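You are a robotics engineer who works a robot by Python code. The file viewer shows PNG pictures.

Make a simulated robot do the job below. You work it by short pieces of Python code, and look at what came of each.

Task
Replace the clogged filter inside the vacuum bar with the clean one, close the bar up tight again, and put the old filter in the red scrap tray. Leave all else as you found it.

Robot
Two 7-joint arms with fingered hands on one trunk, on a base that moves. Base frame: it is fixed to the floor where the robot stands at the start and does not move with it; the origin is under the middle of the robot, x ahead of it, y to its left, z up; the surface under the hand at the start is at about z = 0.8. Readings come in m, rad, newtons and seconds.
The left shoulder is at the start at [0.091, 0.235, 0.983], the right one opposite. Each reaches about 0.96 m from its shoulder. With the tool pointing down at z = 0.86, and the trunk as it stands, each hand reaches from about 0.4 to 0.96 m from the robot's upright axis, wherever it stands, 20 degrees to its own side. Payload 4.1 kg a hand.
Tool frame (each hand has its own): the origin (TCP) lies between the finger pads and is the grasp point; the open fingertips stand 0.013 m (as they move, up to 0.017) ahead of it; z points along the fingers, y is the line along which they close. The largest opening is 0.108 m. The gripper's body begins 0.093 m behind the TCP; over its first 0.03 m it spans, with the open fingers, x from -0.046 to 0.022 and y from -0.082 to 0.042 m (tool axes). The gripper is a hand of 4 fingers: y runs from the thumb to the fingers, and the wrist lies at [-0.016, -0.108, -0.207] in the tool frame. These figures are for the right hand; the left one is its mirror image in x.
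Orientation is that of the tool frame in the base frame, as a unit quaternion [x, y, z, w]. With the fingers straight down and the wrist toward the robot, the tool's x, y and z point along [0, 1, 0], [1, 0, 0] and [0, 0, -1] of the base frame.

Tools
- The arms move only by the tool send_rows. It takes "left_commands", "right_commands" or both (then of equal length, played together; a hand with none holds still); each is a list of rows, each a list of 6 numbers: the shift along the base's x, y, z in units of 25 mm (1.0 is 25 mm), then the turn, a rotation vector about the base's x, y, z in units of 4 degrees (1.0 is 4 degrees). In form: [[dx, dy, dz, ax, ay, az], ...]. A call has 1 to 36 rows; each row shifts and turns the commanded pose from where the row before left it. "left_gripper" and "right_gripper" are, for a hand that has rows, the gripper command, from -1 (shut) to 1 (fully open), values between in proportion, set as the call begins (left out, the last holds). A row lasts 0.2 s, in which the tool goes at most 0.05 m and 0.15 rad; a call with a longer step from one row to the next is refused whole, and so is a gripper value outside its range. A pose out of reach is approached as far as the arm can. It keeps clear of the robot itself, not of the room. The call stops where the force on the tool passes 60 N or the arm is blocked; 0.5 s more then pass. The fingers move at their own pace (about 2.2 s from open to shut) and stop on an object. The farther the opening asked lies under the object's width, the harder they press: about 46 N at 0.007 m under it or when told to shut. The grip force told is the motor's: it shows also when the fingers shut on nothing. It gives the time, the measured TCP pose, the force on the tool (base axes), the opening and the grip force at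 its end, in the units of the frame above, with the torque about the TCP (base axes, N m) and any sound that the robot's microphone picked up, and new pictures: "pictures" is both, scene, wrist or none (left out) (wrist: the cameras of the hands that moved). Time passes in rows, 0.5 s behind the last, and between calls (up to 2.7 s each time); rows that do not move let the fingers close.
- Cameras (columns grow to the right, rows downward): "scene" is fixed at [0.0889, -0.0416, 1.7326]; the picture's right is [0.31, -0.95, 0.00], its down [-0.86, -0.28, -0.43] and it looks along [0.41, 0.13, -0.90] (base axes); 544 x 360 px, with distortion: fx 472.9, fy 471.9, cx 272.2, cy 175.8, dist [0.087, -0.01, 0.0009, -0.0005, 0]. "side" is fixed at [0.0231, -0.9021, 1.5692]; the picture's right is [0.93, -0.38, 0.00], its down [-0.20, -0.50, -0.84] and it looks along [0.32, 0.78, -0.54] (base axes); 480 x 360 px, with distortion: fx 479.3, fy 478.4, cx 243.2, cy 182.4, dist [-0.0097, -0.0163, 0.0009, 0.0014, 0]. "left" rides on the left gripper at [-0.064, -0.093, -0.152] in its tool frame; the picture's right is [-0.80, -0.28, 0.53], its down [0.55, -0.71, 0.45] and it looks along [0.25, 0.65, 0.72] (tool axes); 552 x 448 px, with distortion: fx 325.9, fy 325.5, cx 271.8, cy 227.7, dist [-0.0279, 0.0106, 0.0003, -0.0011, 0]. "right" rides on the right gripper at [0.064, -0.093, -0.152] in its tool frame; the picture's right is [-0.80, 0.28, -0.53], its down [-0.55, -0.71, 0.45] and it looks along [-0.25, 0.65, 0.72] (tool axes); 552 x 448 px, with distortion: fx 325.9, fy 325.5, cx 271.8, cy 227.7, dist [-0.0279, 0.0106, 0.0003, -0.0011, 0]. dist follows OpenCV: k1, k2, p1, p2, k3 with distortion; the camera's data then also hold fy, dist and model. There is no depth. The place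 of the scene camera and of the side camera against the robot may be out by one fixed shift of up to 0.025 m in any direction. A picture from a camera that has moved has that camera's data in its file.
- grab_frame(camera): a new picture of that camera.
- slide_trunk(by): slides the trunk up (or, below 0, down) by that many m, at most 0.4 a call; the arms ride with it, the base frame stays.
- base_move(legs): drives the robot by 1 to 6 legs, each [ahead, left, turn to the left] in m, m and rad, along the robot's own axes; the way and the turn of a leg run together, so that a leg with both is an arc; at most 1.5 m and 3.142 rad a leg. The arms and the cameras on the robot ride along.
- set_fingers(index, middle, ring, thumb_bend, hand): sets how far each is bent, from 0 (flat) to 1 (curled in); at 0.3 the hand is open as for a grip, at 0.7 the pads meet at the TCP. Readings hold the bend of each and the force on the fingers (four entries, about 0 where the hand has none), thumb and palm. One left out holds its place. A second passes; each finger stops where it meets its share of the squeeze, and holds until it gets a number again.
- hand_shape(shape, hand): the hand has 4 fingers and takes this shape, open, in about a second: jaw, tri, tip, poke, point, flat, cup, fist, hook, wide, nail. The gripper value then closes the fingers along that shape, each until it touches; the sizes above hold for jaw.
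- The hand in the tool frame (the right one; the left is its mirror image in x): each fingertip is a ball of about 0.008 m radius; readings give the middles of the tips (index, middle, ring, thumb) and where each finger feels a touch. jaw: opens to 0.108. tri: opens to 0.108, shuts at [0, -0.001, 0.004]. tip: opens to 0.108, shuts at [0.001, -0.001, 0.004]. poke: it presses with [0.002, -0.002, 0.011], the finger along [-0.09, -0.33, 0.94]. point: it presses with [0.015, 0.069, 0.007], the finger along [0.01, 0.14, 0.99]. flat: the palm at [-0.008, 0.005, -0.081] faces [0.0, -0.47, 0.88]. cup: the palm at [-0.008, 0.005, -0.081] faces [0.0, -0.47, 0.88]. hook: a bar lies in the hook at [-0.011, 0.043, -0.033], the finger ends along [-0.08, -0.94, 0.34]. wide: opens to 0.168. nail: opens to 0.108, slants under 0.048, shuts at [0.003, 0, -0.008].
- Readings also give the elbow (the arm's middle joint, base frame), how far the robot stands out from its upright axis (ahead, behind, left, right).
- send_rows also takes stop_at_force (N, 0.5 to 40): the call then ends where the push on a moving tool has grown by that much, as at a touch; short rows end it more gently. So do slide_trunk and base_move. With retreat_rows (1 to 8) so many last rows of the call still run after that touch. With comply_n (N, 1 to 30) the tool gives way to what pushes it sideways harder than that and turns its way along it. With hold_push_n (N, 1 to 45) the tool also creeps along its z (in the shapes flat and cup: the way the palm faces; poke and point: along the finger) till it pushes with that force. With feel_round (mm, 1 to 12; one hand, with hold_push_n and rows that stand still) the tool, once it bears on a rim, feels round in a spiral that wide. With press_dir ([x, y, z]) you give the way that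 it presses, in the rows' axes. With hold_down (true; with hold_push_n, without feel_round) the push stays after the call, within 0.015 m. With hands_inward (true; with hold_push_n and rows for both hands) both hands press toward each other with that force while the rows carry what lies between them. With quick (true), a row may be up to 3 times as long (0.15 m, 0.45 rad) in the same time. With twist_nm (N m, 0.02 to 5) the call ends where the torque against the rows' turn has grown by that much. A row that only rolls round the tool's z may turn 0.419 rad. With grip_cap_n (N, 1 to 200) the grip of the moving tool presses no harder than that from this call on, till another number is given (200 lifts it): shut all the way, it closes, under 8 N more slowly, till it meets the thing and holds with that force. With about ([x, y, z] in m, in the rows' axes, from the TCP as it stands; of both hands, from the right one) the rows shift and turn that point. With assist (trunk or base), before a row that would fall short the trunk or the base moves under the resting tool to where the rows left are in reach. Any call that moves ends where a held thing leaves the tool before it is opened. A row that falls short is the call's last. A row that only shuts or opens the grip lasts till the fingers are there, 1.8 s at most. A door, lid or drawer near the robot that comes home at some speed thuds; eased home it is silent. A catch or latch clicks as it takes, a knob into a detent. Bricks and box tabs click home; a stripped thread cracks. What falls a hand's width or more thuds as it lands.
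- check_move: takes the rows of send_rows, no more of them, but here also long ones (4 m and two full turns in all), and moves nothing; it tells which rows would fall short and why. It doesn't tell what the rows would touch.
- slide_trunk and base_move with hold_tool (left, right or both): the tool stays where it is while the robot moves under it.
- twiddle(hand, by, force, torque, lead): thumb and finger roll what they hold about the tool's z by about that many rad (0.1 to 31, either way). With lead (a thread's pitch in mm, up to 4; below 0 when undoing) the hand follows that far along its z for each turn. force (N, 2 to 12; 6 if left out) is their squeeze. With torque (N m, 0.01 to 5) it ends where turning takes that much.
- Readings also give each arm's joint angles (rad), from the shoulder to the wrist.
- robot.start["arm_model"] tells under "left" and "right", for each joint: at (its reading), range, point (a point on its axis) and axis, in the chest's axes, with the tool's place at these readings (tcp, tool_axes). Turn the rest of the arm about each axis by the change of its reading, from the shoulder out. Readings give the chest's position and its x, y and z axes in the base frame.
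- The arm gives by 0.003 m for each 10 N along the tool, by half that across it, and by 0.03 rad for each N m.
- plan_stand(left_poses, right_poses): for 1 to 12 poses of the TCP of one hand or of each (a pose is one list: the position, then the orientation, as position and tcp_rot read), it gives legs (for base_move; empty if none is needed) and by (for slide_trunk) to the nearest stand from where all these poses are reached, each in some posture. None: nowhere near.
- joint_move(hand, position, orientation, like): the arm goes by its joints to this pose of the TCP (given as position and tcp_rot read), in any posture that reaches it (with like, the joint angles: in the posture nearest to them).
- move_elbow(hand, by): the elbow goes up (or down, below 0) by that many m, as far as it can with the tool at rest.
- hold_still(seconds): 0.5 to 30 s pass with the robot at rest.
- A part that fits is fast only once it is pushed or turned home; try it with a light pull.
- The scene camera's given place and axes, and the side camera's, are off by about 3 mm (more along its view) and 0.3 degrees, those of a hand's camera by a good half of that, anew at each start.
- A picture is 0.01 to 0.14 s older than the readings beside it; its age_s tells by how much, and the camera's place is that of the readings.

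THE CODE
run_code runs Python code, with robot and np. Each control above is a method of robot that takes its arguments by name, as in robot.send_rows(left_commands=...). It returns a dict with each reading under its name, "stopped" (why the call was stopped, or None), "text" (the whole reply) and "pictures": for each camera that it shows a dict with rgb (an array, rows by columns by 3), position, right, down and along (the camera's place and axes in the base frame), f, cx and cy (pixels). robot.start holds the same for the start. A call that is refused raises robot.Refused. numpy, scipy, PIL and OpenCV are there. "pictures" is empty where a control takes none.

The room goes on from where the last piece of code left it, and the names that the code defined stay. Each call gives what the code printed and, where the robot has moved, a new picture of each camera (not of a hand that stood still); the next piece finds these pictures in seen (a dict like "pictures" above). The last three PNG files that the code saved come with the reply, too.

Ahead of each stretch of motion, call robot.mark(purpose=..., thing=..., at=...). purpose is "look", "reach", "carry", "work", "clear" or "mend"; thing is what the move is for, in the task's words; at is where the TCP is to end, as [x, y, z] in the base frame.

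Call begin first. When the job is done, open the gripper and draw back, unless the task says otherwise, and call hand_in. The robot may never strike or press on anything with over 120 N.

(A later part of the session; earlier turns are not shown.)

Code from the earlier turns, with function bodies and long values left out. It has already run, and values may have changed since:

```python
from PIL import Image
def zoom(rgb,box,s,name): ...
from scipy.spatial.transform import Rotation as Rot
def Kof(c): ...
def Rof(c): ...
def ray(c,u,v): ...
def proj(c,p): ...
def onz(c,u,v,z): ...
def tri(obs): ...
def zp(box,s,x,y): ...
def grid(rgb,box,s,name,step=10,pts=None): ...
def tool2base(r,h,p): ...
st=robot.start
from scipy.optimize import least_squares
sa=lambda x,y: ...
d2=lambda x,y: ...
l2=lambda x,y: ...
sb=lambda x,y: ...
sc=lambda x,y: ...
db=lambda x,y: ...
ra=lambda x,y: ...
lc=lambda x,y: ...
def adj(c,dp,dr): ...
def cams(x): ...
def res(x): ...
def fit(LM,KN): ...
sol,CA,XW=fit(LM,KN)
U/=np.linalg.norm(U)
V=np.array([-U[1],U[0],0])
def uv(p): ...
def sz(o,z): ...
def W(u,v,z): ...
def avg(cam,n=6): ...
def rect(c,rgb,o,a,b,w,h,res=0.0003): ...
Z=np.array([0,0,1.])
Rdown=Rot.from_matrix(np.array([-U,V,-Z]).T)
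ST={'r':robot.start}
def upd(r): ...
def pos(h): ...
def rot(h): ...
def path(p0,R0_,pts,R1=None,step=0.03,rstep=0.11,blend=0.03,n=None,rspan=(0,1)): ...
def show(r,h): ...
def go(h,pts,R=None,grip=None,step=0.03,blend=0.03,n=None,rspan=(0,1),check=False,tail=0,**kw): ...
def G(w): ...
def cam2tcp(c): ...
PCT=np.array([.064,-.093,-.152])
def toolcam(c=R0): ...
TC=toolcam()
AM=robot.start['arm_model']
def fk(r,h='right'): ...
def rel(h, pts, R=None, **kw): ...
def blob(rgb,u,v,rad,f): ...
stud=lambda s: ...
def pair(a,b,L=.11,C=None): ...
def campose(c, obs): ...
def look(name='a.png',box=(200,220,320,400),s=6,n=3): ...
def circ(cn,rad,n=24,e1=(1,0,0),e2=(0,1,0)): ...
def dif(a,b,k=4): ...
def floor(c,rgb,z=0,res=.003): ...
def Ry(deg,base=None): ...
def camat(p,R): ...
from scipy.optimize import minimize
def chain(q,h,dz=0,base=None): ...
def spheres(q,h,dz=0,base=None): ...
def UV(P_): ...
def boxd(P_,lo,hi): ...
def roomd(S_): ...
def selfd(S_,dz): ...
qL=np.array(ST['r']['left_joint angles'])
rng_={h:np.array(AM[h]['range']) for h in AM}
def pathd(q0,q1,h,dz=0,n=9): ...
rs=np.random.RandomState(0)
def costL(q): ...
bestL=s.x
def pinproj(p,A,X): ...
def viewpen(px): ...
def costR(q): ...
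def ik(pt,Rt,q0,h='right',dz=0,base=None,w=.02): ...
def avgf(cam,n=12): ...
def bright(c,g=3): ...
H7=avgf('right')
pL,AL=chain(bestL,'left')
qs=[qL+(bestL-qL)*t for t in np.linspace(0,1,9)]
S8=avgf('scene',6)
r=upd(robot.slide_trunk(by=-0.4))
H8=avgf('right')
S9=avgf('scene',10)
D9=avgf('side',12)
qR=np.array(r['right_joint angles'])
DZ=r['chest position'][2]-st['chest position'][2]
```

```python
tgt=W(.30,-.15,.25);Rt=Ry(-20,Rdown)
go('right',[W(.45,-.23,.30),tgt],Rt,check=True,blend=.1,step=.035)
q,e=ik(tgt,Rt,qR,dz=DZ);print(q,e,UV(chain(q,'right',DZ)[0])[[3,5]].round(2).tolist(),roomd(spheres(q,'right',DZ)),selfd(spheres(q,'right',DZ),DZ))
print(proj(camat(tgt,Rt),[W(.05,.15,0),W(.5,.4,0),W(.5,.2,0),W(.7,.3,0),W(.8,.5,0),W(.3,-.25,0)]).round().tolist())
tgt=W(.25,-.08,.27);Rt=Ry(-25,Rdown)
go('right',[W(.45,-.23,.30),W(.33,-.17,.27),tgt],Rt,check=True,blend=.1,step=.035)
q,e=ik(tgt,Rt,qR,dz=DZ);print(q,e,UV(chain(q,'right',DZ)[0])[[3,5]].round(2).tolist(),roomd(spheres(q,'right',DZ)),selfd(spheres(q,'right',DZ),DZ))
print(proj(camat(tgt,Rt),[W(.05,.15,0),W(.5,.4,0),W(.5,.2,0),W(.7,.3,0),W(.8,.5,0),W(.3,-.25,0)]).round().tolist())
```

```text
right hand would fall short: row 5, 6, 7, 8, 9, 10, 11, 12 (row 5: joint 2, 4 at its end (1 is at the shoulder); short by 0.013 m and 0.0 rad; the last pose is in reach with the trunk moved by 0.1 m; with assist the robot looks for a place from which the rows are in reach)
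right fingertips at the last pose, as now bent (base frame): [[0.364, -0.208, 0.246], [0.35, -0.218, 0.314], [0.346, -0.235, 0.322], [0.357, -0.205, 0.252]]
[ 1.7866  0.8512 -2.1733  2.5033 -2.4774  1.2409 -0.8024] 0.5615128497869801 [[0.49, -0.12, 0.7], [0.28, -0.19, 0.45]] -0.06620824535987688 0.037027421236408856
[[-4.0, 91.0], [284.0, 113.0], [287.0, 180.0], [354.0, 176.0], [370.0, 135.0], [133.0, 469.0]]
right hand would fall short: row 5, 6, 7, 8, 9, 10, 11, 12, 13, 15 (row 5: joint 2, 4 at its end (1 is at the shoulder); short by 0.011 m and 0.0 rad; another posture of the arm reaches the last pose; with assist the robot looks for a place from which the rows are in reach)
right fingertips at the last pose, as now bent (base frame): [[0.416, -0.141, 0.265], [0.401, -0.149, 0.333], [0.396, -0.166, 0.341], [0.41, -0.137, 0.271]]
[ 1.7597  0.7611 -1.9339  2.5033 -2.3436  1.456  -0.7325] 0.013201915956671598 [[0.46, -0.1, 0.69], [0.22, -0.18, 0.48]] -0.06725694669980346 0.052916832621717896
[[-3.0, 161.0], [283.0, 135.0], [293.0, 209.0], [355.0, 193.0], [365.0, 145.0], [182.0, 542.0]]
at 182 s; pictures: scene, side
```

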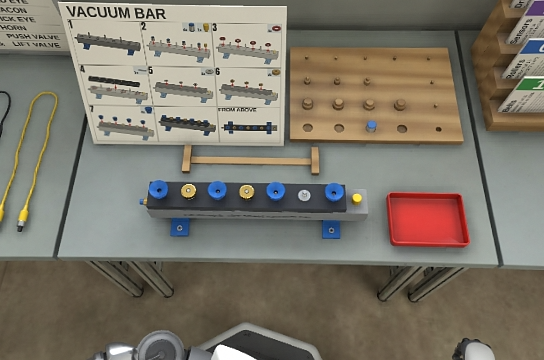

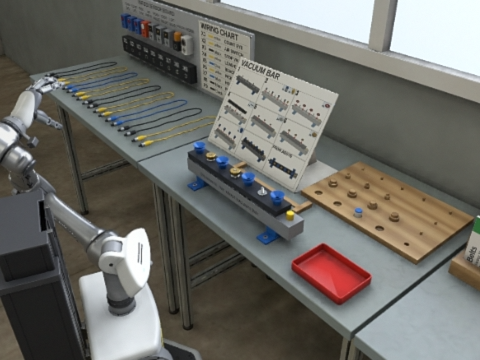

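```python
ROOM=[([-3,-.11,.76],[3,.6,.83]),([-3,-.03,.70],[3,.6,.83]),([.42,-.03,0],[.58,.02,.8]),([-.48,-.04,0],[-.30,.03,.8]),([.42,0,.14],[.58,.5,.23]),([-.48,0,.14],[-.30,.5,.23]),([-3,.42,.14],[3,.6,.23]),([.42,.42,0],[.58,.47,.8]),([-3,.51,0],[3,.8,.8])]
print(tri([(H8,259,62),(H7,190,150)]) if 0 else '', [uv(onz(H8,*px,0)) for px in[(127,246),(179,262),(217,124)]])
for px in[(225,210),(257,62)]:
    o,d=ray(H8,*px);t=(0.555-uv(o)[0])/(d@U);print('rail',uv(o+t*d))
FL=np.array([W(u,v,0) for u,v in[(.05,.15),(.45,.48),(.55,.45),(.5,.2),(.7,.3),(.8,.48)]])
def clear(q,dz=None):
    dz=DZ if dz is None else dz
    S_=spheres(q,'right',dz);return roomd(S_),selfd(S_,dz),(S_[:,2]-S_[:,3]).min()
def costV(q):
    p,A=chain(q,'right',DZ);cp=UV((p[7]+A@PCT)[None])[0];pen=0
    for t in(.25,.5,.75,1):
        a,b,c_=clear(qR+(q-qR)*t);pen+=max(0,.05-a)+max(0,.04-b)+max(0,.07-c_)
    pen+=viewpen(pinproj(p[7],A,FL))+max(0,cp[2]-.36)+max(0,cp[0]-.31)
    return ((q-qR)**2).sum()+1000*pen**2+30*pen
best=[]
for k in range(14):
    q0=np.clip(np.array([.7,.8,-.3,1.6,-1.5,.5,-2.])+rs.randn(7)*.6,rng_['right'][:,0]+.15,rng_['right'][:,1]-.15)
    s=minimize(costV,q0,bounds=rng_['right']+[.1,-.1],method='L-BFGS-B',options={'maxiter':60})
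    best.append((s.fun,s.x));p,A=chain(s.x,'right',DZ)
    print(round(s.fun,2),s.x.round(2),UV(p)[[3,5,7]].round(2).tolist(),np.degrees((Rot.from_matrix(A)*Rdown.inv()).as_rotvec()).round(),np.min([clear(qR+(s.x-qR)*t) for t in np.linspace(0,1,11)],0).round(3))
best.sort(key=lambda a:a[0]);qV=best[0][1]
```

```text
[array([ 0.4452, -0.0091,  0.    ]), array([ 0.5526, -0.0083,  0.    ]), array([0.5598, 0.4527, 0.    ])]
rail [ 0.555  -0.0072  0.2242]
rail [0.555  0.4    0.2547]
133.1 [ 1.77  1.22 -0.96  2.41 -1.18  1.89 -1.39] [[0.56, -0.24, 0.74], [0.23, -0.21, 0.77], [0.27, -0.19, 0.54]] [-11.  18. -28.] [0.046 0.058 0.439]
37.09 [-0.03  1.79 -0.76  2.41 -1.94 -0.19 -1.89] [[0.61, -0.51, 0.63], [0.44, -0.33, 0.42], [0.28, -0.18, 0.32]] [ 59.  16. -20.] [0.047 0.035 0.272]
1624.3 [-1.05  2.47 -2.47  0.13 -2.76  1.91 -2.9 ] [[0.55, -0.37, 0.79], [0.78, -0.29, 1.02], [0.67, -0.1, 0.95]] [ 65.   1. -25.] [0.075 0.176 0.299]
15.16 [ 0.2   1.65 -0.76  2.28 -2.02  0.62 -2.52] [[0.62, -0.49, 0.58], [0.45, -0.26, 0.41], [0.4, -0.2, 0.2]] [ 6. 14.  2.] [0.07  0.033 0.156]
1191.11 [-0.9   2.47  2.47  0.13 -1.72  1.91  2.82] [[0.52, -0.35, 0.82], [0.73, -0.26, 1.07], [0.64, -0.1, 0.93]] [31. -9. -6.] [0.056 0.163 0.439]
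44.79 [-0.77  2.18 -0.18  2.41 -0.97 -0.32 -2.9 ] [[0.59, -0.44, 0.74], [0.44, -0.3, 0.47], [0.36, -0.18, 0.29]] [ 33.  12. -25.] [0.072 0.036 0.25 ]
620.2 [ 2.32 -0.3   2.46  2.41  2.21  1.76  2.89] [[0.07, -0.09, 0.74], [0.41, -0.08, 0.66], [0.31, 0.1, 0.55]] [ 75.  26. -62.] [-0.107 -0.045  0.439]
2046.06 [ 0.08 -0.3  -2.47  0.18 -2.76  1.91 -2.41] [[0.12, -0.38, 0.21], [0.03, -0.41, -0.11], [0.26, -0.39, -0.12]] [-109.   15.   14.] [ 0.042 -0.193 -0.204]
250.42 [ 2.71  2.47  2.33  0.66 -2.76 -1.91 -2.88] [[0.55, -0.59, 0.49], [0.74, -0.69, 0.22], [0.62, -0.5, 0.15]] [ 11. -46.  36.] [0.04  0.155 0.028]
975.31 [ 2.87 -0.3   1.96  2.12 -2.26 -1.62 -2.89] [[-0.0, -0.24, 0.85], [0.32, -0.27, 0.93], [0.39, -0.22, 0.71]] [-48.   8.  69.] [ 0.011 -0.111  0.439]
1419.58 [-1.05  2.47 -2.19  0.13  2.75  1.91  2.89] [[0.55, -0.37, 0.78], [0.79, -0.26, 1.0], [0.74, -0.1, 0.84]] [ 34.   1. -30.] [-0.033  0.176  0.425]
28.47 [-0.89  0.11  0.25  2.4  -2.06  0.6  -2.61] [[0.17, -0.7, 0.3], [0.33, -0.41, 0.33], [0.33, -0.19, 0.24]] [ 65. -12. -58.] [ 0.043 -0.026  0.172]
162.58 [-0.54 -0.24  2.47  1.92  2.7  -1.91  2.85] [[0.1, -0.59, 0.25], [0.24, -0.88, 0.37], [0.38, -0.71, 0.45]] [-139.  -25.   39.] [-0.042 -0.08   0.123]
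894.24 [ 2.87 -0.3   2.06  2.15 -2.61 -1.67 -2.84] [[0.0, -0.23, 0.85], [0.33, -0.25, 0.93], [0.37, -0.3, 0.7]] [-34.  29.  75.] [ 0.023 -0.109  0.439]
at 182 s; pictures: none, as the robot has not moved
```

```python
ROOM=[([-3,-.11,.76],[3,.6,.83]),([-3,-.03,.70],[3,.6,.83]),([.42,-.03,0],[.58,.02,.8]),([-.48,-.04,0],[-.30,.03,.8]),([.42,0,.19],[.58,.5,.26]),([-.48,0,.19],[-.30,.5,.26]),([-3,.42,.19],[3,.6,.26]),([.42,.42,0],[.58,.47,.8]),([-3,.51,0],[3,.8,.8])]
def selfv(S_,dz):
    T=S_[3:];P_=T[:,:3]
    # base as an octagon
    oc=np.maximum(np.maximum(np.abs(P_[:,0])-.28,np.abs(P_[:,1])-.28),(np.abs(P_[:,0])+np.abs(P_[:,1])-.39)/1.414);h_=P_[:,2]-.25
    bd=np.hypot(np.maximum(oc,0),np.maximum(h_,0))+np.minimum(np.maximum(oc,h_),0)
    return np.min([boxd(P_,[-.12,-.17,.72+dz],[.17,.17,1.12+dz]),boxd(P_,[-.3,-.12,0],[-.1,.12,1.4]),bd,np.linalg.norm(P_-[.1,0,1.3+dz],axis=1)-.14],0)-T[:,3]
def roomv(S_):
    P_=UV(S_);return np.min([boxd(P_,*b) for b in ROOM],0)-S_[:,3]
def clear(q,dz=None):
    dz=DZ if dz is None else dz
    S_=spheres(q,'right',dz);return roomv(S_).min(),selfv(S_,dz).min(),(S_[:,2]-S_[:,3]).min()
def pens(q,dz,m=.06,fl=.07):
    S_=spheres(q,'right',dz);return np.r_[np.maximum(0,m-roomv(S_)),np.maximum(0,.04-selfv(S_,dz)),np.maximum(0,fl-S_[:,2]+S_[:,3])]
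def resV(q,path=True):
    p,A=chain(q,'right',DZ);cp=UV((p[7]+A@PCT)[None])[0];px=pinproj(p[7],A,FL)
    vp=[viewpen(x[None]) for x in px]
    return np.r_[.05*(q-qR),20*np.concatenate([pens(qR+(q-qR)*t,DZ) for t in((.2,.4,.6,.8,1) if path else (1,))]),10*np.array(vp),5*max(0,cp[2]-.38),5*max(0,cp[0]-.30)]
out=[]
for q0 in([0.2,1.65,-0.76,2.28,-2.02,0.62,-2.52],[.7,1.,-.8,2,-2,.6,-2.],[1.2,1.1,-1.2,2,-2,.6,-2.],[.5,.8,-.5,1.8,-2.2,.6,-1.5]):
    s=least_squares(resV,q0,bounds=(rng_['right'][:,0]+.08,rng_['right'][:,1]-.08),max_nfev=60);p,A=chain(s.x,'right',DZ);out.append((s.cost,s.x))
    print(round(s.cost,3),s.x.round(2),UV(p)[[3,5,7]].round(2).tolist(),uv(p[7]+A@PCT).round(2),np.degrees((Rot.from_matrix(A)*Rdown.inv()).as_rotvec()).round(),np.min([clear(qR+(s.x-qR)*t) for t in np.linspace(0,1,11)],0).round(3),pinproj(p[7],A,FL).round().tolist())
out.sort(key=lambda a:a[0]);qV=out[0][1]
print(np.array([UV(chain(qR+(qV-qR)*t,'right',DZ)[0])[[3,7]].ravel() for t in np.linspace(0,1,9)]).round(2))
```

```text
0.046 [ 0.21  1.6  -0.77  2.28 -2.    0.63 -2.49] [[0.63, -0.48, 0.56], [0.44, -0.25, 0.41], [0.37, -0.19, 0.19]] [ 0.35 -0.25  0.37] [10. 16.  1.] [0.067 0.125 0.153] [[136.0, 37.0], [401.0, 45.0], [441.0, 75.0], [397.0, 146.0], [502.0, 159.0], [546.0, 121.0]]
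0.583 [ 0.31  0.9  -0.06  2.41 -1.85  1.38 -2.72] [[0.56, -0.38, 0.35], [0.37, -0.19, 0.54], [0.25, -0.09, 0.37]] [ 0.27 -0.2   0.52] [19. -0. 20.] [0.028 0.096 0.271] [[194.0, 262.0], [410.0, 289.0], [446.0, 323.0], [401.0, 398.0], [508.0, 427.0], [551.0, 386.0]]
0.432 [ 1.48  0.99 -1.44  2.31 -1.61  1.32 -2.63] [[0.55, -0.16, 0.63], [0.23, -0.11, 0.56], [0.23, -0.14, 0.33]] [ 0.18 -0.18  0.51] [-22.  27.  45.] [0.051 0.06  0.279] [[360.0, 114.0], [527.0, 292.0], [523.0, 342.0], [421.0, 353.0], [477.0, 435.0], [548.0, 449.0]]
0.014 [-0.26  1.14 -0.15  2.4  -2.11  1.01 -2.42] [[0.56, -0.56, 0.4], [0.39, -0.28, 0.4], [0.31, -0.19, 0.2]] [ 0.3  -0.25  0.38] [ 21.  16. -10.] [0.06  0.056 0.16 ] [[140.0, 100.0], [382.0, 38.0], [429.0, 56.0], [410.0, 135.0], [513.0, 120.0], [542.0, 72.0]]
[[ 0.52 -0.67  0.58  0.5  -0.25  0.48]
 [ 0.54 -0.64  0.66  0.52 -0.24  0.48]
 [ 0.56 -0.59  0.71  0.52 -0.22  0.45]
 [ 0.59 -0.52  0.71  0.5  -0.19  0.41]
 [ 0.61 -0.47  0.68  0.47 -0.17  0.36]
 [ 0.63 -0.44  0.62  0.41 -0.16  0.3 ]
 [ 0.63 -0.45  0.54  0.36 -0.17  0.25]
 [ 0.61 -0.49  0.46  0.32 -0.18  0.22]
 [ 0.56 -0.56  0.4   0.31 -0.19  0.2 ]]
at 182 s; pictures: none, as the robot has not moved
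```

```python
def jm(q,h='right',dz=None):
    p,A=chain(q,h,DZ if dz is None else dz)
    r=upd(robot.joint_move(hand=h,position=list(p[7]),orientation=list(Rot.from_matrix(A).as_quat()),like=list(map(float,q))));show(r,h)
    print(r[h+'_joint angles'],'elbow',uv(r[h+'_elbow']),'chest',r['chest position']);return r
robot.mark(purpose='mend',thing='fallen brass nut (look behind the table legs)',at=list(chain(qV,'right',DZ)[0][7]))
r=jm(qV)
H9=avgf('right',8);grid(bright(H9,1.6),(0,0,552,448),2,'a.png',20)
Image.fromarray(floor(H9,bright(H9,1.6),res=.002)[150:750,300:]).save('b.png')
```

```text
t 187.6 stopped None | uv [ 0.3057 -0.193   0.2011] rot err [20.91 15.6  -9.63] F [0.4, 0.4, 0.8] T [0.0, 0.01, 0.01] open 0.0 ff 46.5 [0.0, 0.0, 0.0, 0.1, 0.0, 0.1]
[-0.246, 1.122, -0.161, 2.386, -2.114, 1.025, -2.431] elbow [ 0.5616 -0.5647  0.3997] chest [0.0009, 0.0004, 0.5691]
at 188 s; pictures: scene, right, side, a.png, b.png
```

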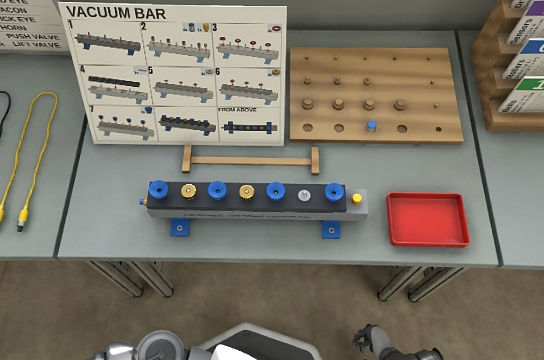

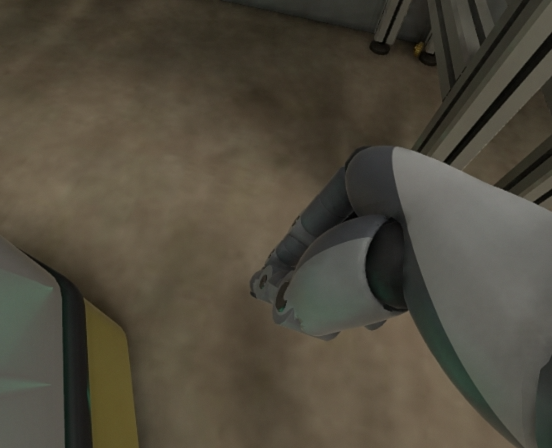

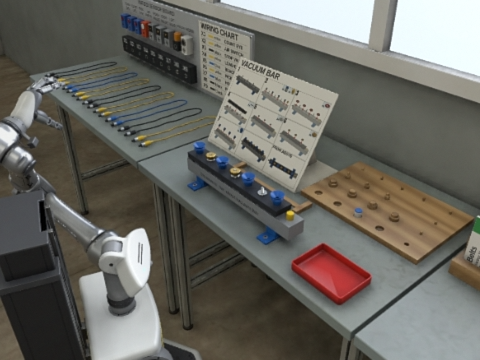

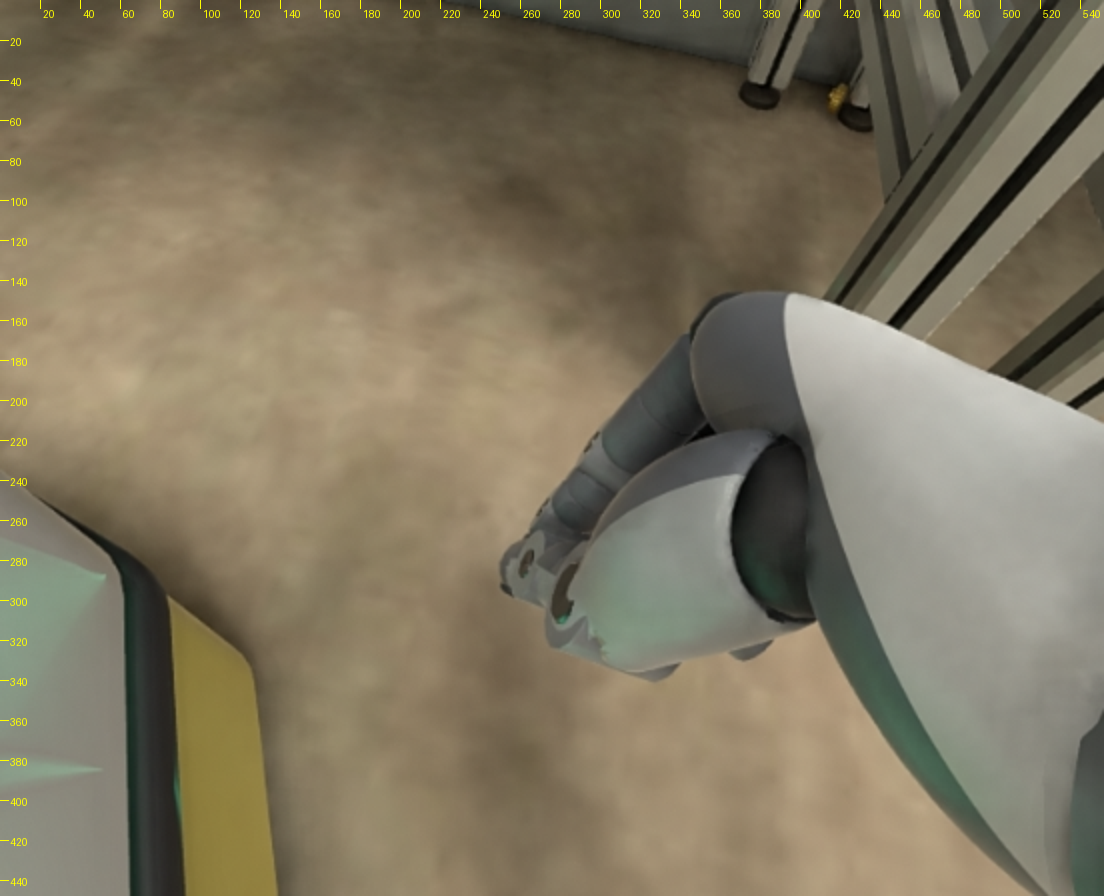

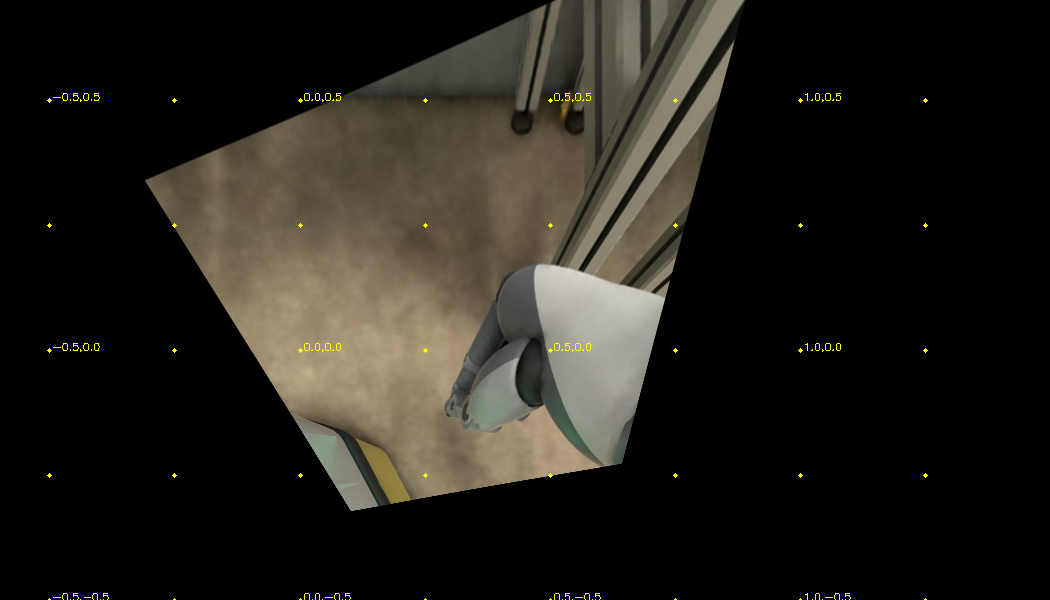

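```python
H9=avgf('right',14)
grid(bright(H9,2.2),(355,0,475,100),12,'a.png',10)
grid(bright(H8,2.2),(120,0,330,280),5,'b.png',10)
for px in[(379.5,47),(427.5,58),(419,56),(330,21)]: print(px,uv(onz(H9,*px,0.005)))
```

```text
(379.5, 47) [0.4421 0.4491 0.005 ]
(427.5, 58) [0.5461 0.4487 0.005 ]
(419, 56) [0.5276 0.4489 0.005 ]
(330, 21) [0.3301 0.5082 0.005 ]
at 188 s; pictures: a.png, b.png
```

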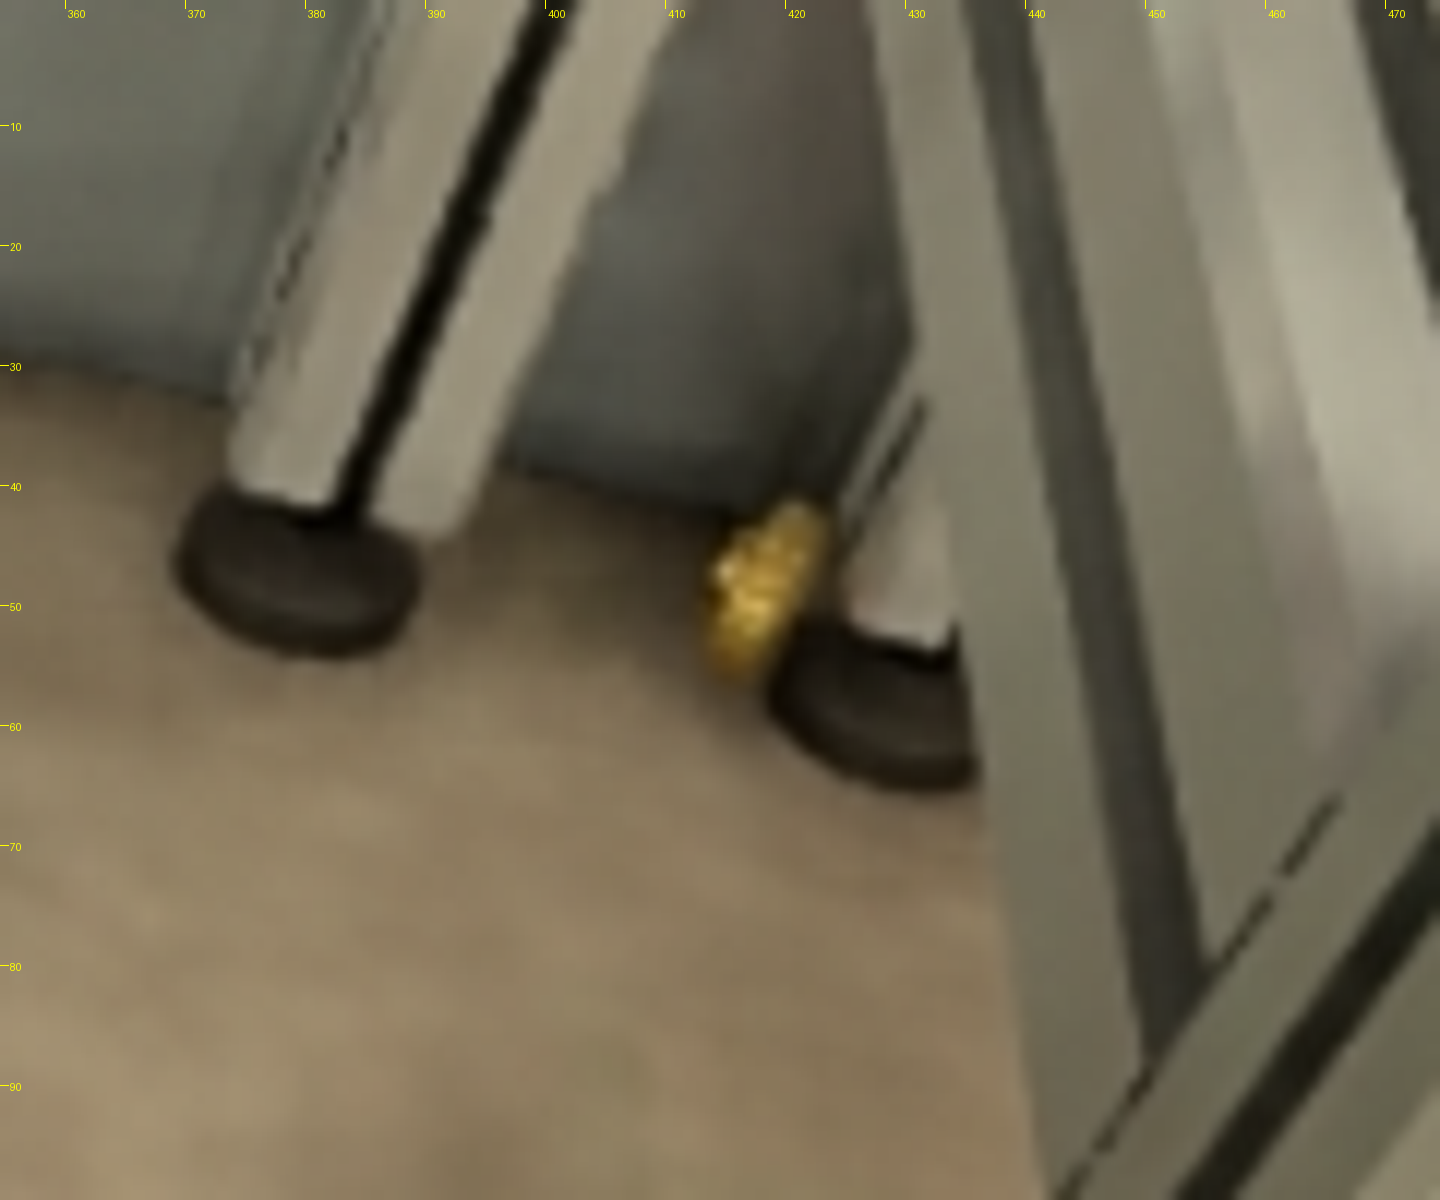

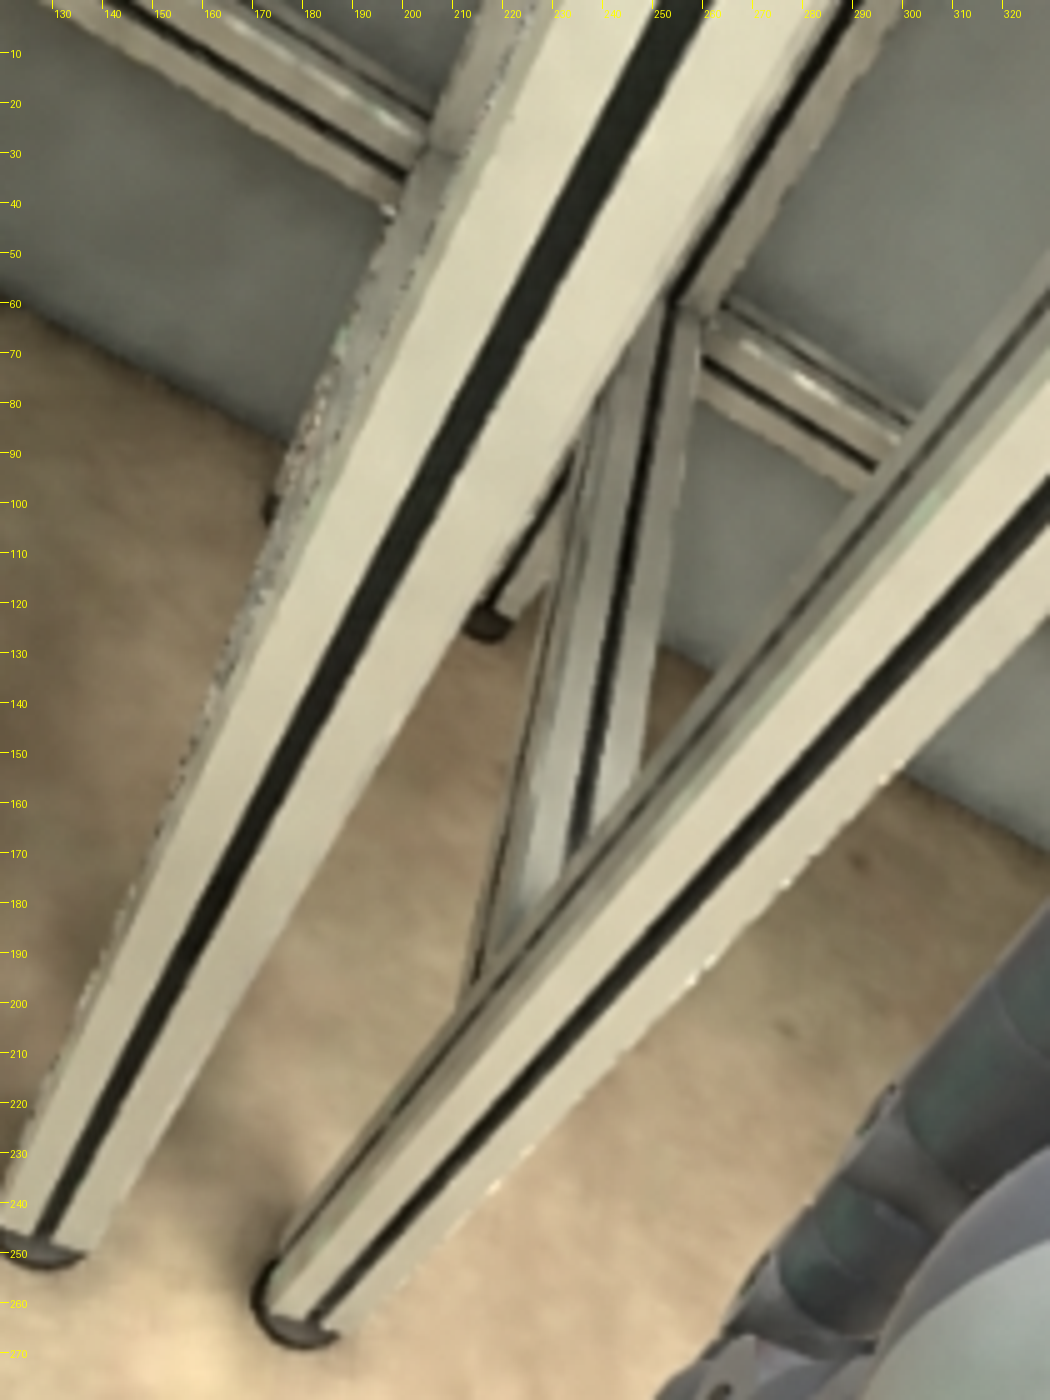

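```python
robot.mark(purpose='mend',thing='fallen brass nut (draw it out from between the legs with the index)',at=list(W(.50,.42,.02)))
r=upd(robot.hand_shape(shape='point',hand='right'));show(r,'right');print(r['right_fingertips'],r['right_bend'])
HP=avgf('right',4)
grid(bright(HP,1.8),(180,60,552,448),3,'a.png',20,proj(TC,r['right_fingertips']))
def onplane(c,px,axis,val):
    o,d=ray(c,*px);dd=np.array([d@U,d@V,d[2]]);oo=uv(o);return oo+dd*(val-oo[axis])/dd[axis]
print('rail2 top at rear leg',onplane(H8,(254.5,60),1,.429),onplane(H8,(254.5,60),0,.551))
print('rear rail bottom/top',onplane(H8,(270,85),1,.429),onplane(H8,(270,63),1,.469))
print('rail2 left bottom edge',onplane(H8,(213.5,195),0,.531),onplane(H8,(226,135),0,.531))
print('rail1 left bottom edge',onplane(H9,(427,0),0,.423),onplane(H9,(441,100),0,.423))
print('leg1 corners',onplane(H9,(373.5,39),2,.012),onplane(H9,(392,45),2,.012),'leg2',onplane(H9,(425,51),2,.012))
for px in[(417,49),(421,42),(416,55.5)]: print('nut',onplane(H9,px,0,.52),onplane(H9,px,2,.014))
print('base',onplane(H9,(124,330),2,.04),onplane(H9,(138,448),2,.04),onplane(H9,(60,287),2,.2))
def axes(q,h='right',dz=0):
    m=AM[h];Rm=np.eye(3);o=[]
    for i in range(7):
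        a=np.array(m['axis'][i]);a=a/np.linalg.norm(a);o.append(Rm@a);Rm=Rm@Rot.from_rotvec(a*(q[i]-m['at'][i])).as_matrix()
    return np.array(o)
a=axes([2.169,0.529,-1.529,1.803,-1.356,1.852,-0.651])[5];print('axis6',a@U,a@V,a[2])
```

```text
t 189.2 stopped None | uv [ 0.3058 -0.193   0.2012] rot err [20.92 15.61 -9.71] F [0.0, 0.1, 0.0] T [-0.01, 0.0, 0.01] open 0.0 ff 0.0 [0.1, 0.0, 0.0, 0.0, 0.1, 0.0]
[[0.0151, 0.0694, 0.0002], [-0.011, -0.0082, -0.0546], [-0.0276, -0.0108, -0.0618], [0.0102, 0.0371, -0.028]] [0.27, 0.96, 0.97, 1.0]
rail2 top at rear leg [0.5533 0.429  0.2405] [0.551  0.4165 0.247 ]
rear rail bottom/top [0.6172 0.429  0.2065] [0.5966 0.469  0.2348]
rail2 left bottom edge [0.531  0.0124 0.2245] [0.531  0.1644 0.2205]
rail1 left bottom edge [0.423  0.1976 0.2034] [0.423  0.0125 0.2035]
leg1 corners [0.4262 0.4611 0.012 ] [0.4661 0.454  0.012 ] leg2 [0.5377 0.4598 0.012 ]
nut [0.52   0.4592 0.0126] [0.5192 0.4566 0.014 ]
nut [0.52   0.4565 0.0293] [0.5297 0.4876 0.014 ]
nut [0.52   0.4448 0.0068] [0.5157 0.4313 0.014 ]
base [ 0.1808 -0.2057  0.04  ] [ 0.2299 -0.2951  0.04  ] [ 0.1958 -0.2146  0.2   ]
axis6 -0.15025354426503607 -0.9182963430735959 -0.36627271087736785
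at 189 s; pictures: scene, side, a.png
```

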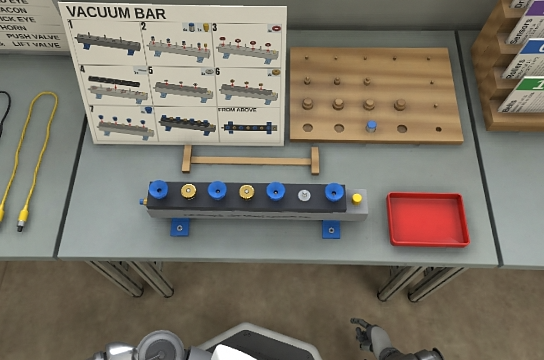

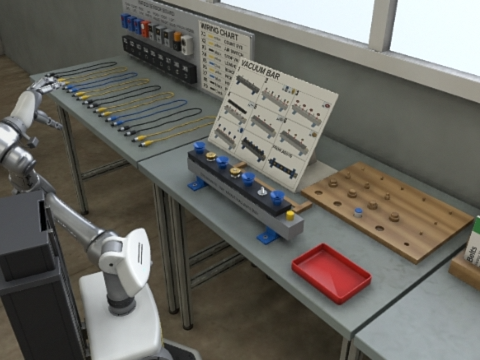

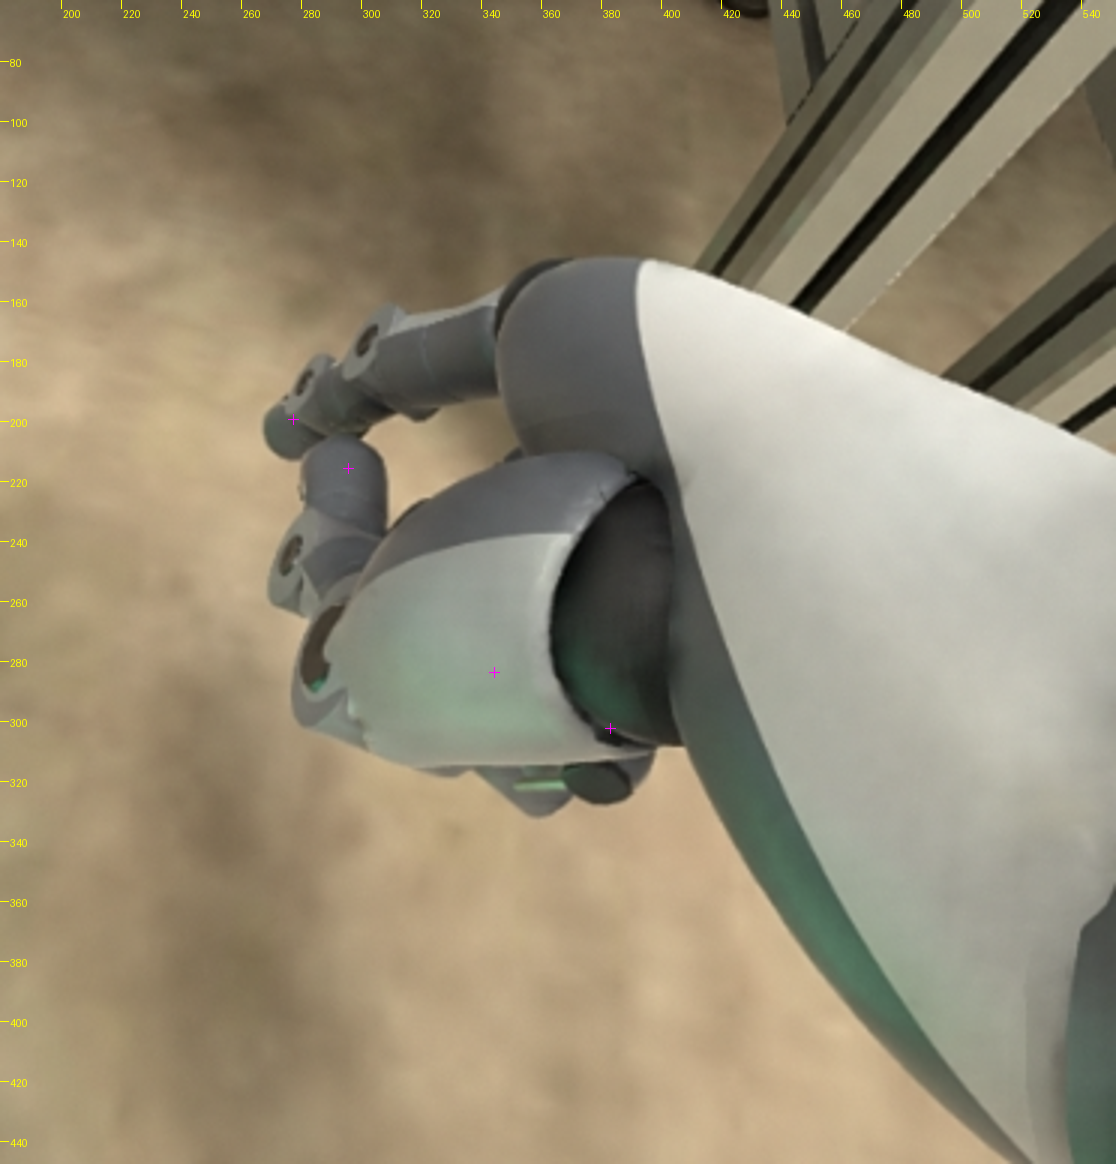

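```python
def onx(px,x):
    o,d=ray(TC,*px);return o+d*(x-o[0])/d[0]
print('PIP',onx((302,174),.023),'DIP',onx((281,188),.023),'thIP',onx((277,244),.019),'thMCP',onx((286,274),.018),'tip',onx((276,202),.015))
def seg(a,b,r0,r1,n):
    return [np.r_[np.array(a)+(np.array(b)-np.array(a))*t,r0+(r1-r0)*t] for t in np.linspace(0,1,n)]
def handmodel(kind):
    H=[]
    if kind=='point':
        H+=seg((.015,.069,0),(.015,.066,-.024),.008,.009,4)+seg((.015,.063,-.032),(.014,.056,-.047),.009,.011,2)+seg((.013,.045,-.06),(.011,.022,-.082),.011,.013,4)
    elif kind=='flat':
        H+=seg((.019,.114,-.024),(.014,.06,-.057),.008,.0105,7)+seg((.014,.052,-.062),(.011,.022,-.082),.0105,.013,4)
    for x in(-.009,-.028):
        H+=seg((x,.022,-.083),(x,.028,-.04),.013,.011,4)+seg((x,.015,-.032),(x,-.008,-.052),.011,.009,3)
    H+=seg((.010,.037,-.028),(.009,.01,-.024),.009,.012,3)+seg((.007,-.008,-.033),(.004,-.025,-.047),.012,.015,2)+seg((.002,-.03,-.065),(-.002,-.035,-.10),.019,.022,3)
    for x in(.003,-.03): H+=seg((x,.008,-.092),(x*.7-.005,-.05,-.14),.021,.024,4)
    H+=seg((-.016,-.07,-.157),(-.016,-.12,-.222),.045,.05,3)
    H+=[np.r_[PCT,.026],np.r_[.035,-.09,-.165,.015]]
    return np.array(H)
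LEGS=[([.423,.425,0],[.463,.469,.8]),([.529,.425,0],[.571,.469,.8]),([.421,-.033,0],[.467,.013,.8]),([.529,-.033,0],[.575,.013,.8]),([.423,0,.2],[.463,.44,.244]),([.529,0,.2],[.571,.44,.244]),([-.33,.425,.2],[.44,.469,.244]),([.55,.425,.2],[1.3,.469,.244]),([-3,.506,-1],[3,1,2]),([-3,-3,-1],[3,3,0]),
 ([-3,-.11,.76],[3,.6,.83]),([-3,-.033,.71],[3,.6,.8]),([-.48,-.04,0],[-.30,.03,.8]),([-.48,0,.19],[-.30,.5,.26])]
def dist_all(S_):
    P_=UV(S_);return np.min([boxd(P_,*b) for b in LEGS],0)-S_[:,3]
def armsph(q,dz,base):
    p,A=chain(q,'right',dz,base);a6=axes(q)[5]
    if base is not None: a6=Rot.from_euler('z',base[2]).apply(a6)
    f=(p[5]-p[3])/np.linalg.norm(p[5]-p[3])
    S_=seg(p[1],p[3],.075,.08,5)+seg(p[3]+(p[5]-p[3])*.2,p[3]+(p[5]-p[3])*.55,.065,.055,3)+seg(p[5]-.055*a6-.13*f,p[5]-.06*a6,.042,.042,4)
    return np.array(S_),p,A
def handsph(HMOD,p,A): return np.c_[p+HMOD[:,:3]@A.T,HMOD[:,3]]
NUT=np.array([.519,.457,.014])
def nutd(S_,N=NUT):
    P_=UV(S_)-N;rr=np.hypot(P_[:,1],P_[:,2])-.0138;ax=np.abs(P_[:,0])-.006
    return np.hypot(np.maximum(rr,0),np.maximum(ax,0))+np.minimum(np.maximum(rr,ax),0)-S_[:,3]
TIP=np.array([.516,.483,.020])
for kind in('point','flat'):
    HMOD=handmodel(kind)
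    def f(x):
        A=(Rot.from_rotvec(x)*Rdown).as_matrix();p=W(*TIP)-A@HMOD[0,:3];S_=handsph(HMOD,p,A)
        d=dist_all(S_);m=np.minimum(.004+.12*np.linalg.norm(HMOD[:,:3]-HMOD[0,:3],axis=1),.025)
        wr=UV((p+A@[-.016,-.108,-.207])[None])[0]
        return np.r_[np.maximum(0,m-d),np.maximum(0,.001-nutd(S_)),.01*max(0,wr[0]-.33)]
    o=[]
    for k in range(25):
        s=least_squares(f,rs.randn(3)*[.5,.5,.5]+[0,0,-.5]);o.append((s.cost,s.x))
    o.sort(key=lambda a:a[0]);last=None
    for cst,x in o[:14]:
        if last is not None and np.linalg.norm(x-last)<.1: continue
        last=x;A=(Rot.from_rotvec(x)*Rdown).as_matrix();p=W(*TIP)-A@HMOD[0,:3];S_=handsph(HMOD,p,A);d=dist_all(S_)
        print(kind,'%.1e'%cst,np.degrees(x).round(),'wrist',UV((p+A@[-.016,-.108,-.207])[None])[0].round(3),'min',d[3:].min().round(4),np.argsort(d)[:5],nutd(S_).min().round(4))
```

```text
PIP [ 0.023   0.0467 -0.047 ] DIP [ 0.023   0.056  -0.0218] thIP [ 0.019   0.0033 -0.0378] thMCP [ 0.018  -0.0216 -0.0553] tip [0.015  0.0679 0.0017]
point 2.3e-04 [ 12. -25. -38.] wrist [0.415 0.252 0.127] min 0.0037 [20 26 27 21 28] 0.0031
flat 2.4e-05 [-58. -17.   1.] wrist [0.376 0.263 0.146] min 0.0112 [ 1  0  8  2 25] -0.003
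flat 2.5e-04 [128.  39. -64.] wrist [0.524 0.198 0.073] min 0.0032 [6 5 4 3 2] -0.0086
at 189 s; pictures: none, as the robot has not moved
```

```python
HMOD=handmodel('flat');ang0=np.arctan2(V[1],V[0])
def basexy(b): p=W(b[0],b[1],0);return (p[0]+.0033,p[1]-.0007,ang0+b[2]-.004)
qLn=np.array(ST['r']['left_joint angles'])
MARG=np.minimum(.004+.13*np.linalg.norm(HMOD[:,:3]-HMOD[0,:3],axis=1),.028)
def total(q,b,dz,tip,mn=.001):
    B=basexy(b);Sa_,p,A=armsph(q,dz,B);Sh=handsph(HMOD,p[7],A)
    So=spheres(q,'right',dz)
    return np.r_[3*(UV(Sh[:1])[0]-tip),np.maximum(0,MARG-dist_all(Sh)),np.maximum(0,mn-nutd(Sh)),np.maximum(0,.045-dist_all(Sa_)),np.maximum(0,.04-selfv(So,dz))]
def baseres(b,dz):
    SL=spheres(qLn,'left',dz,basexy(b));P_=UV(SL)
    return np.r_[max(0,b[1]+.365),np.maximum(0,-.80-(P_[:,1]-SL[:,3])),np.maximum(0,.05-dist_all(SL)),max(0,.40-np.hypot(b[0]-.443,b[1]+.01))]
TIP=np.array([.516,.485,.023]);sols=[]
for dz in(-.40,-.46):
  for k in range(8):
    Rt=Rot.from_rotvec(np.radians([-58,-17,1]))*Rdown;b0=np.array([.05,-.37,.35])
    q0,e=ik(W(*TIP)-Rt.apply(HMOD[0,:3]),Rt,rs.uniform(rng_['right'][:,0],rng_['right'][:,1])*[.5,.6,1,.5,1,1,1],dz=dz,base=basexy(b0),w=.001)
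    def f(x): return np.r_[total(x[:7],x[7:],dz,TIP),baseres(x[7:],dz),.003*max(0,.7-x[3]),.002*(x[7]-.0),.002*(x[9]+.3)]
    s=least_squares(f,np.r_[np.clip(q0,rng_['right'][:,0]+.2,rng_['right'][:,1]-.2),b0],bounds=(np.r_[rng_['right'][:,0]+.18,-.2,-.5,-.5],np.r_[rng_['right'][:,1]-.18,.3,-.3,1.2]),max_nfev=50)
    Sa_,p,A=armsph(s.x[:7],dz,basexy(s.x[7:]));Sh=handsph(HMOD,p[7],A);sols.append((s.cost,dz,s.x))
    print(dz,'%.1e'%s.cost,s.x.round(2),UV(p)[[3,5]].round(2).tolist(),np.degrees((Rot.from_matrix(A)*Rdown.inv()).as_rotvec()).round(),dist_all(Sh).min().round(4),dist_all(Sa_).min().round(3))
```

```text
-0.4 5.1e-05 [ 0.43  0.71 -0.38  0.26 -0.83 -0.47  1.02 -0.11 -0.39  0.3 ] [[0.26, -0.0, 0.31], [0.37, 0.26, 0.15]] [-56. -17.  -1.] 0.0097 0.044
-0.4 3.7e-04 [ 0.32  0.32  0.85  1.    1.33  0.34  2.82 -0.02 -0.4   0.42] [[0.23, -0.04, 0.24], [0.36, 0.24, 0.1]] [-107.  -22.   32.] 0.0059 0.038
-0.4 5.0e-05 [ 0.88  1.01 -2.39  0.79 -2.58  0.72 -1.55 -0.07 -0.36  0.45] [[0.27, 0.14, 0.44], [0.38, 0.26, 0.15]] [-56. -17.  -1.] 0.0099 0.045
-0.4 4.9e-05 [ 0.51  0.17  0.78  0.64 -1.72 -0.43  0.48 -0.   -0.36  0.14] [[0.26, -0.03, 0.25], [0.38, 0.26, 0.15]] [-56. -17.  -1.] 0.0099 0.045
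-0.4 4.9e-05 [ 0.45  0.23  0.69  0.67 -1.53 -0.46  0.43 -0.01 -0.36  0.2 ] [[0.26, -0.03, 0.25], [0.38, 0.26, 0.15]] [-56. -17.  -1.] 0.0099 0.045
-0.4 3.4e-04 [ 0.3   0.35  0.39  1.    1.45  0.46  2.82 -0.03 -0.36  0.23] [[0.28, -0.06, 0.24], [0.37, 0.24, 0.09]] [-114.  -24.   37.] 0.0044 0.042
-0.4 4.9e-05 [ 0.35  0.43  0.48  0.61 -1.27 -0.47  0.51 -0.07 -0.36  0.27] [[0.26, -0.03, 0.25], [0.38, 0.26, 0.15]] [-56. -17.  -1.] 0.0099 0.045
-0.4 4.9e-05 [ 0.58  0.05  0.97  0.66 -2.01 -0.4   0.54  0.03 -0.36  0.1 ] [[0.26, -0.03, 0.26], [0.38, 0.26, 0.15]] [-56. -17.  -1.] 0.0099 0.045
-0.46 5.0e-05 [ 0.96  1.18 -2.39  0.94 -2.68  0.71 -1.55 -0.11 -0.36  0.46] [[0.26, 0.14, 0.44], [0.38, 0.26, 0.15]] [-56. -17.  -1.] 0.0099 0.045
-0.46 4.9e-05 [ 1.03  0.49  2.39  0.61 -1.25  0.16 -1.54 -0.1  -0.39  0.27] [[0.17, 0.1, 0.34], [0.38, 0.26, 0.15]] [-56. -17.  -1.] 0.0099 0.045
-0.46 1.8e-04 [ 0.61  0.95 -0.92  0.21  2.68  0.44 -2.56 -0.2  -0.4   0.35] [[0.19, 0.05, 0.33], [0.36, 0.26, 0.13]] [-84. -19.  18.] 0.0074 0.042
-0.46 4.9e-05 [ 0.82  0.02  1.62  0.86 -2.66 -0.04  0.58 -0.05 -0.37  0.07] [[0.17, 0.02, 0.24], [0.38, 0.26, 0.15]] [-56. -17.  -1.] 0.0099 0.05
-0.46 4.9e-05 [ 0.55  0.22  0.84  0.76 -1.34 -0.39  0.02 -0.08 -0.36  0.14] [[0.21, -0.02, 0.21], [0.38, 0.26, 0.15]] [-56. -17.  -1.] 0.0099 0.052
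-0.46 2.0e-04 [ 0.68  0.87 -0.84  0.21  2.59  0.51 -2.68 -0.16 -0.43  0.33] [[0.21, 0.03, 0.33], [0.36, 0.26, 0.13]] [-87. -19.  20.] 0.0069 0.042
-0.46 3.2e-04 [ 0.38  0.39  0.4   0.99  1.28  0.27  2.82 -0.07 -0.39  0.16] [[0.27, -0.08, 0.19], [0.39, 0.22, 0.08]] [-121.  -30.   43.] 0.0024 0.044
-0.46 5.0e-05 [ 0.96  1.18 -2.39  0.94 -2.68  0.71 -1.55 -0.11 -0.36  0.46] [[0.26, 0.14, 0.44], [0.38, 0.26, 0.15]] [-56. -17.  -1.] 0.0099 0.045
at 189 s; pictures: none, as the robot has not moved
```

```python
qR=np.array(ST['r']['right_joint angles']);b0=np.array([0,-.428,-.292]);b1=np.array([-.03,-.36,.2])
print(uv([-.0033,.0007,0]))
for t in np.linspace(0,1,5):
    b=b0+(b1-b0)*t;Sa_,p,A=armsph(qR,DZ,basexy(b));SL=spheres(qLn,'left',DZ,basexy(b))
    print(dist_all(Sa_).min().round(3),dist_all(handsph(HMOD,p[7],A)).min().round(3),dist_all(SL).min().round(3),(UV(SL)[:,1]-SL[:,3]).min().round(3))
r=upd(robot.base_move(legs=[[0.06,0.035,0.492]]));show(r,'right');print(r['robot x, y, heading'],r['chest position'],r['chest axes'])
r=upd(robot.set_fingers(index=0.0,hand='right'));print(r['right_fingertips'],r['right_bend'])
HA=avgf('right',8);grid(bright(HA,1.8),(0,0,552,448),2,'a.png',20,proj(TC,r['right_fingertips']))
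```

```text
[-0.0049 -0.4275  0.    ]
0.175 0.102 0.156 -0.54
0.103 0.097 0.163 -0.566
0.045 0.094 0.17 -0.591
0.025 0.085 0.179 -0.613
-0.004 0.113 0.189 -0.658
t 190.9 stopped None | uv [ 0.1309 -0.0155  0.2007] rot err [16.65 20.14 17.35] F [0.6, 0.5, 0.1] T [0.02, -0.02, -0.01] open 0.0 ff 0.1 [0.0, 0.0, 0.0, 0.0, 0.0, 0.0]
[0.0448, 0.0481, 0.476] [0.0491, 0.0483, 0.5681] [[0.8864, 0.463, 0.0001], [-0.463, 0.8864, 0.0001], [-0.0001, -0.0001, 1.0]]
[[0.0123, 0.0993, -0.0213], [-0.0112, -0.0081, -0.0606], [-0.0277, -0.0099, -0.0663], [0.0114, 0.0335, -0.0286]] [0.03, 0.99, 1.0, 0.99]
at 192 s; pictures: scene, right, left, side, a.png
```

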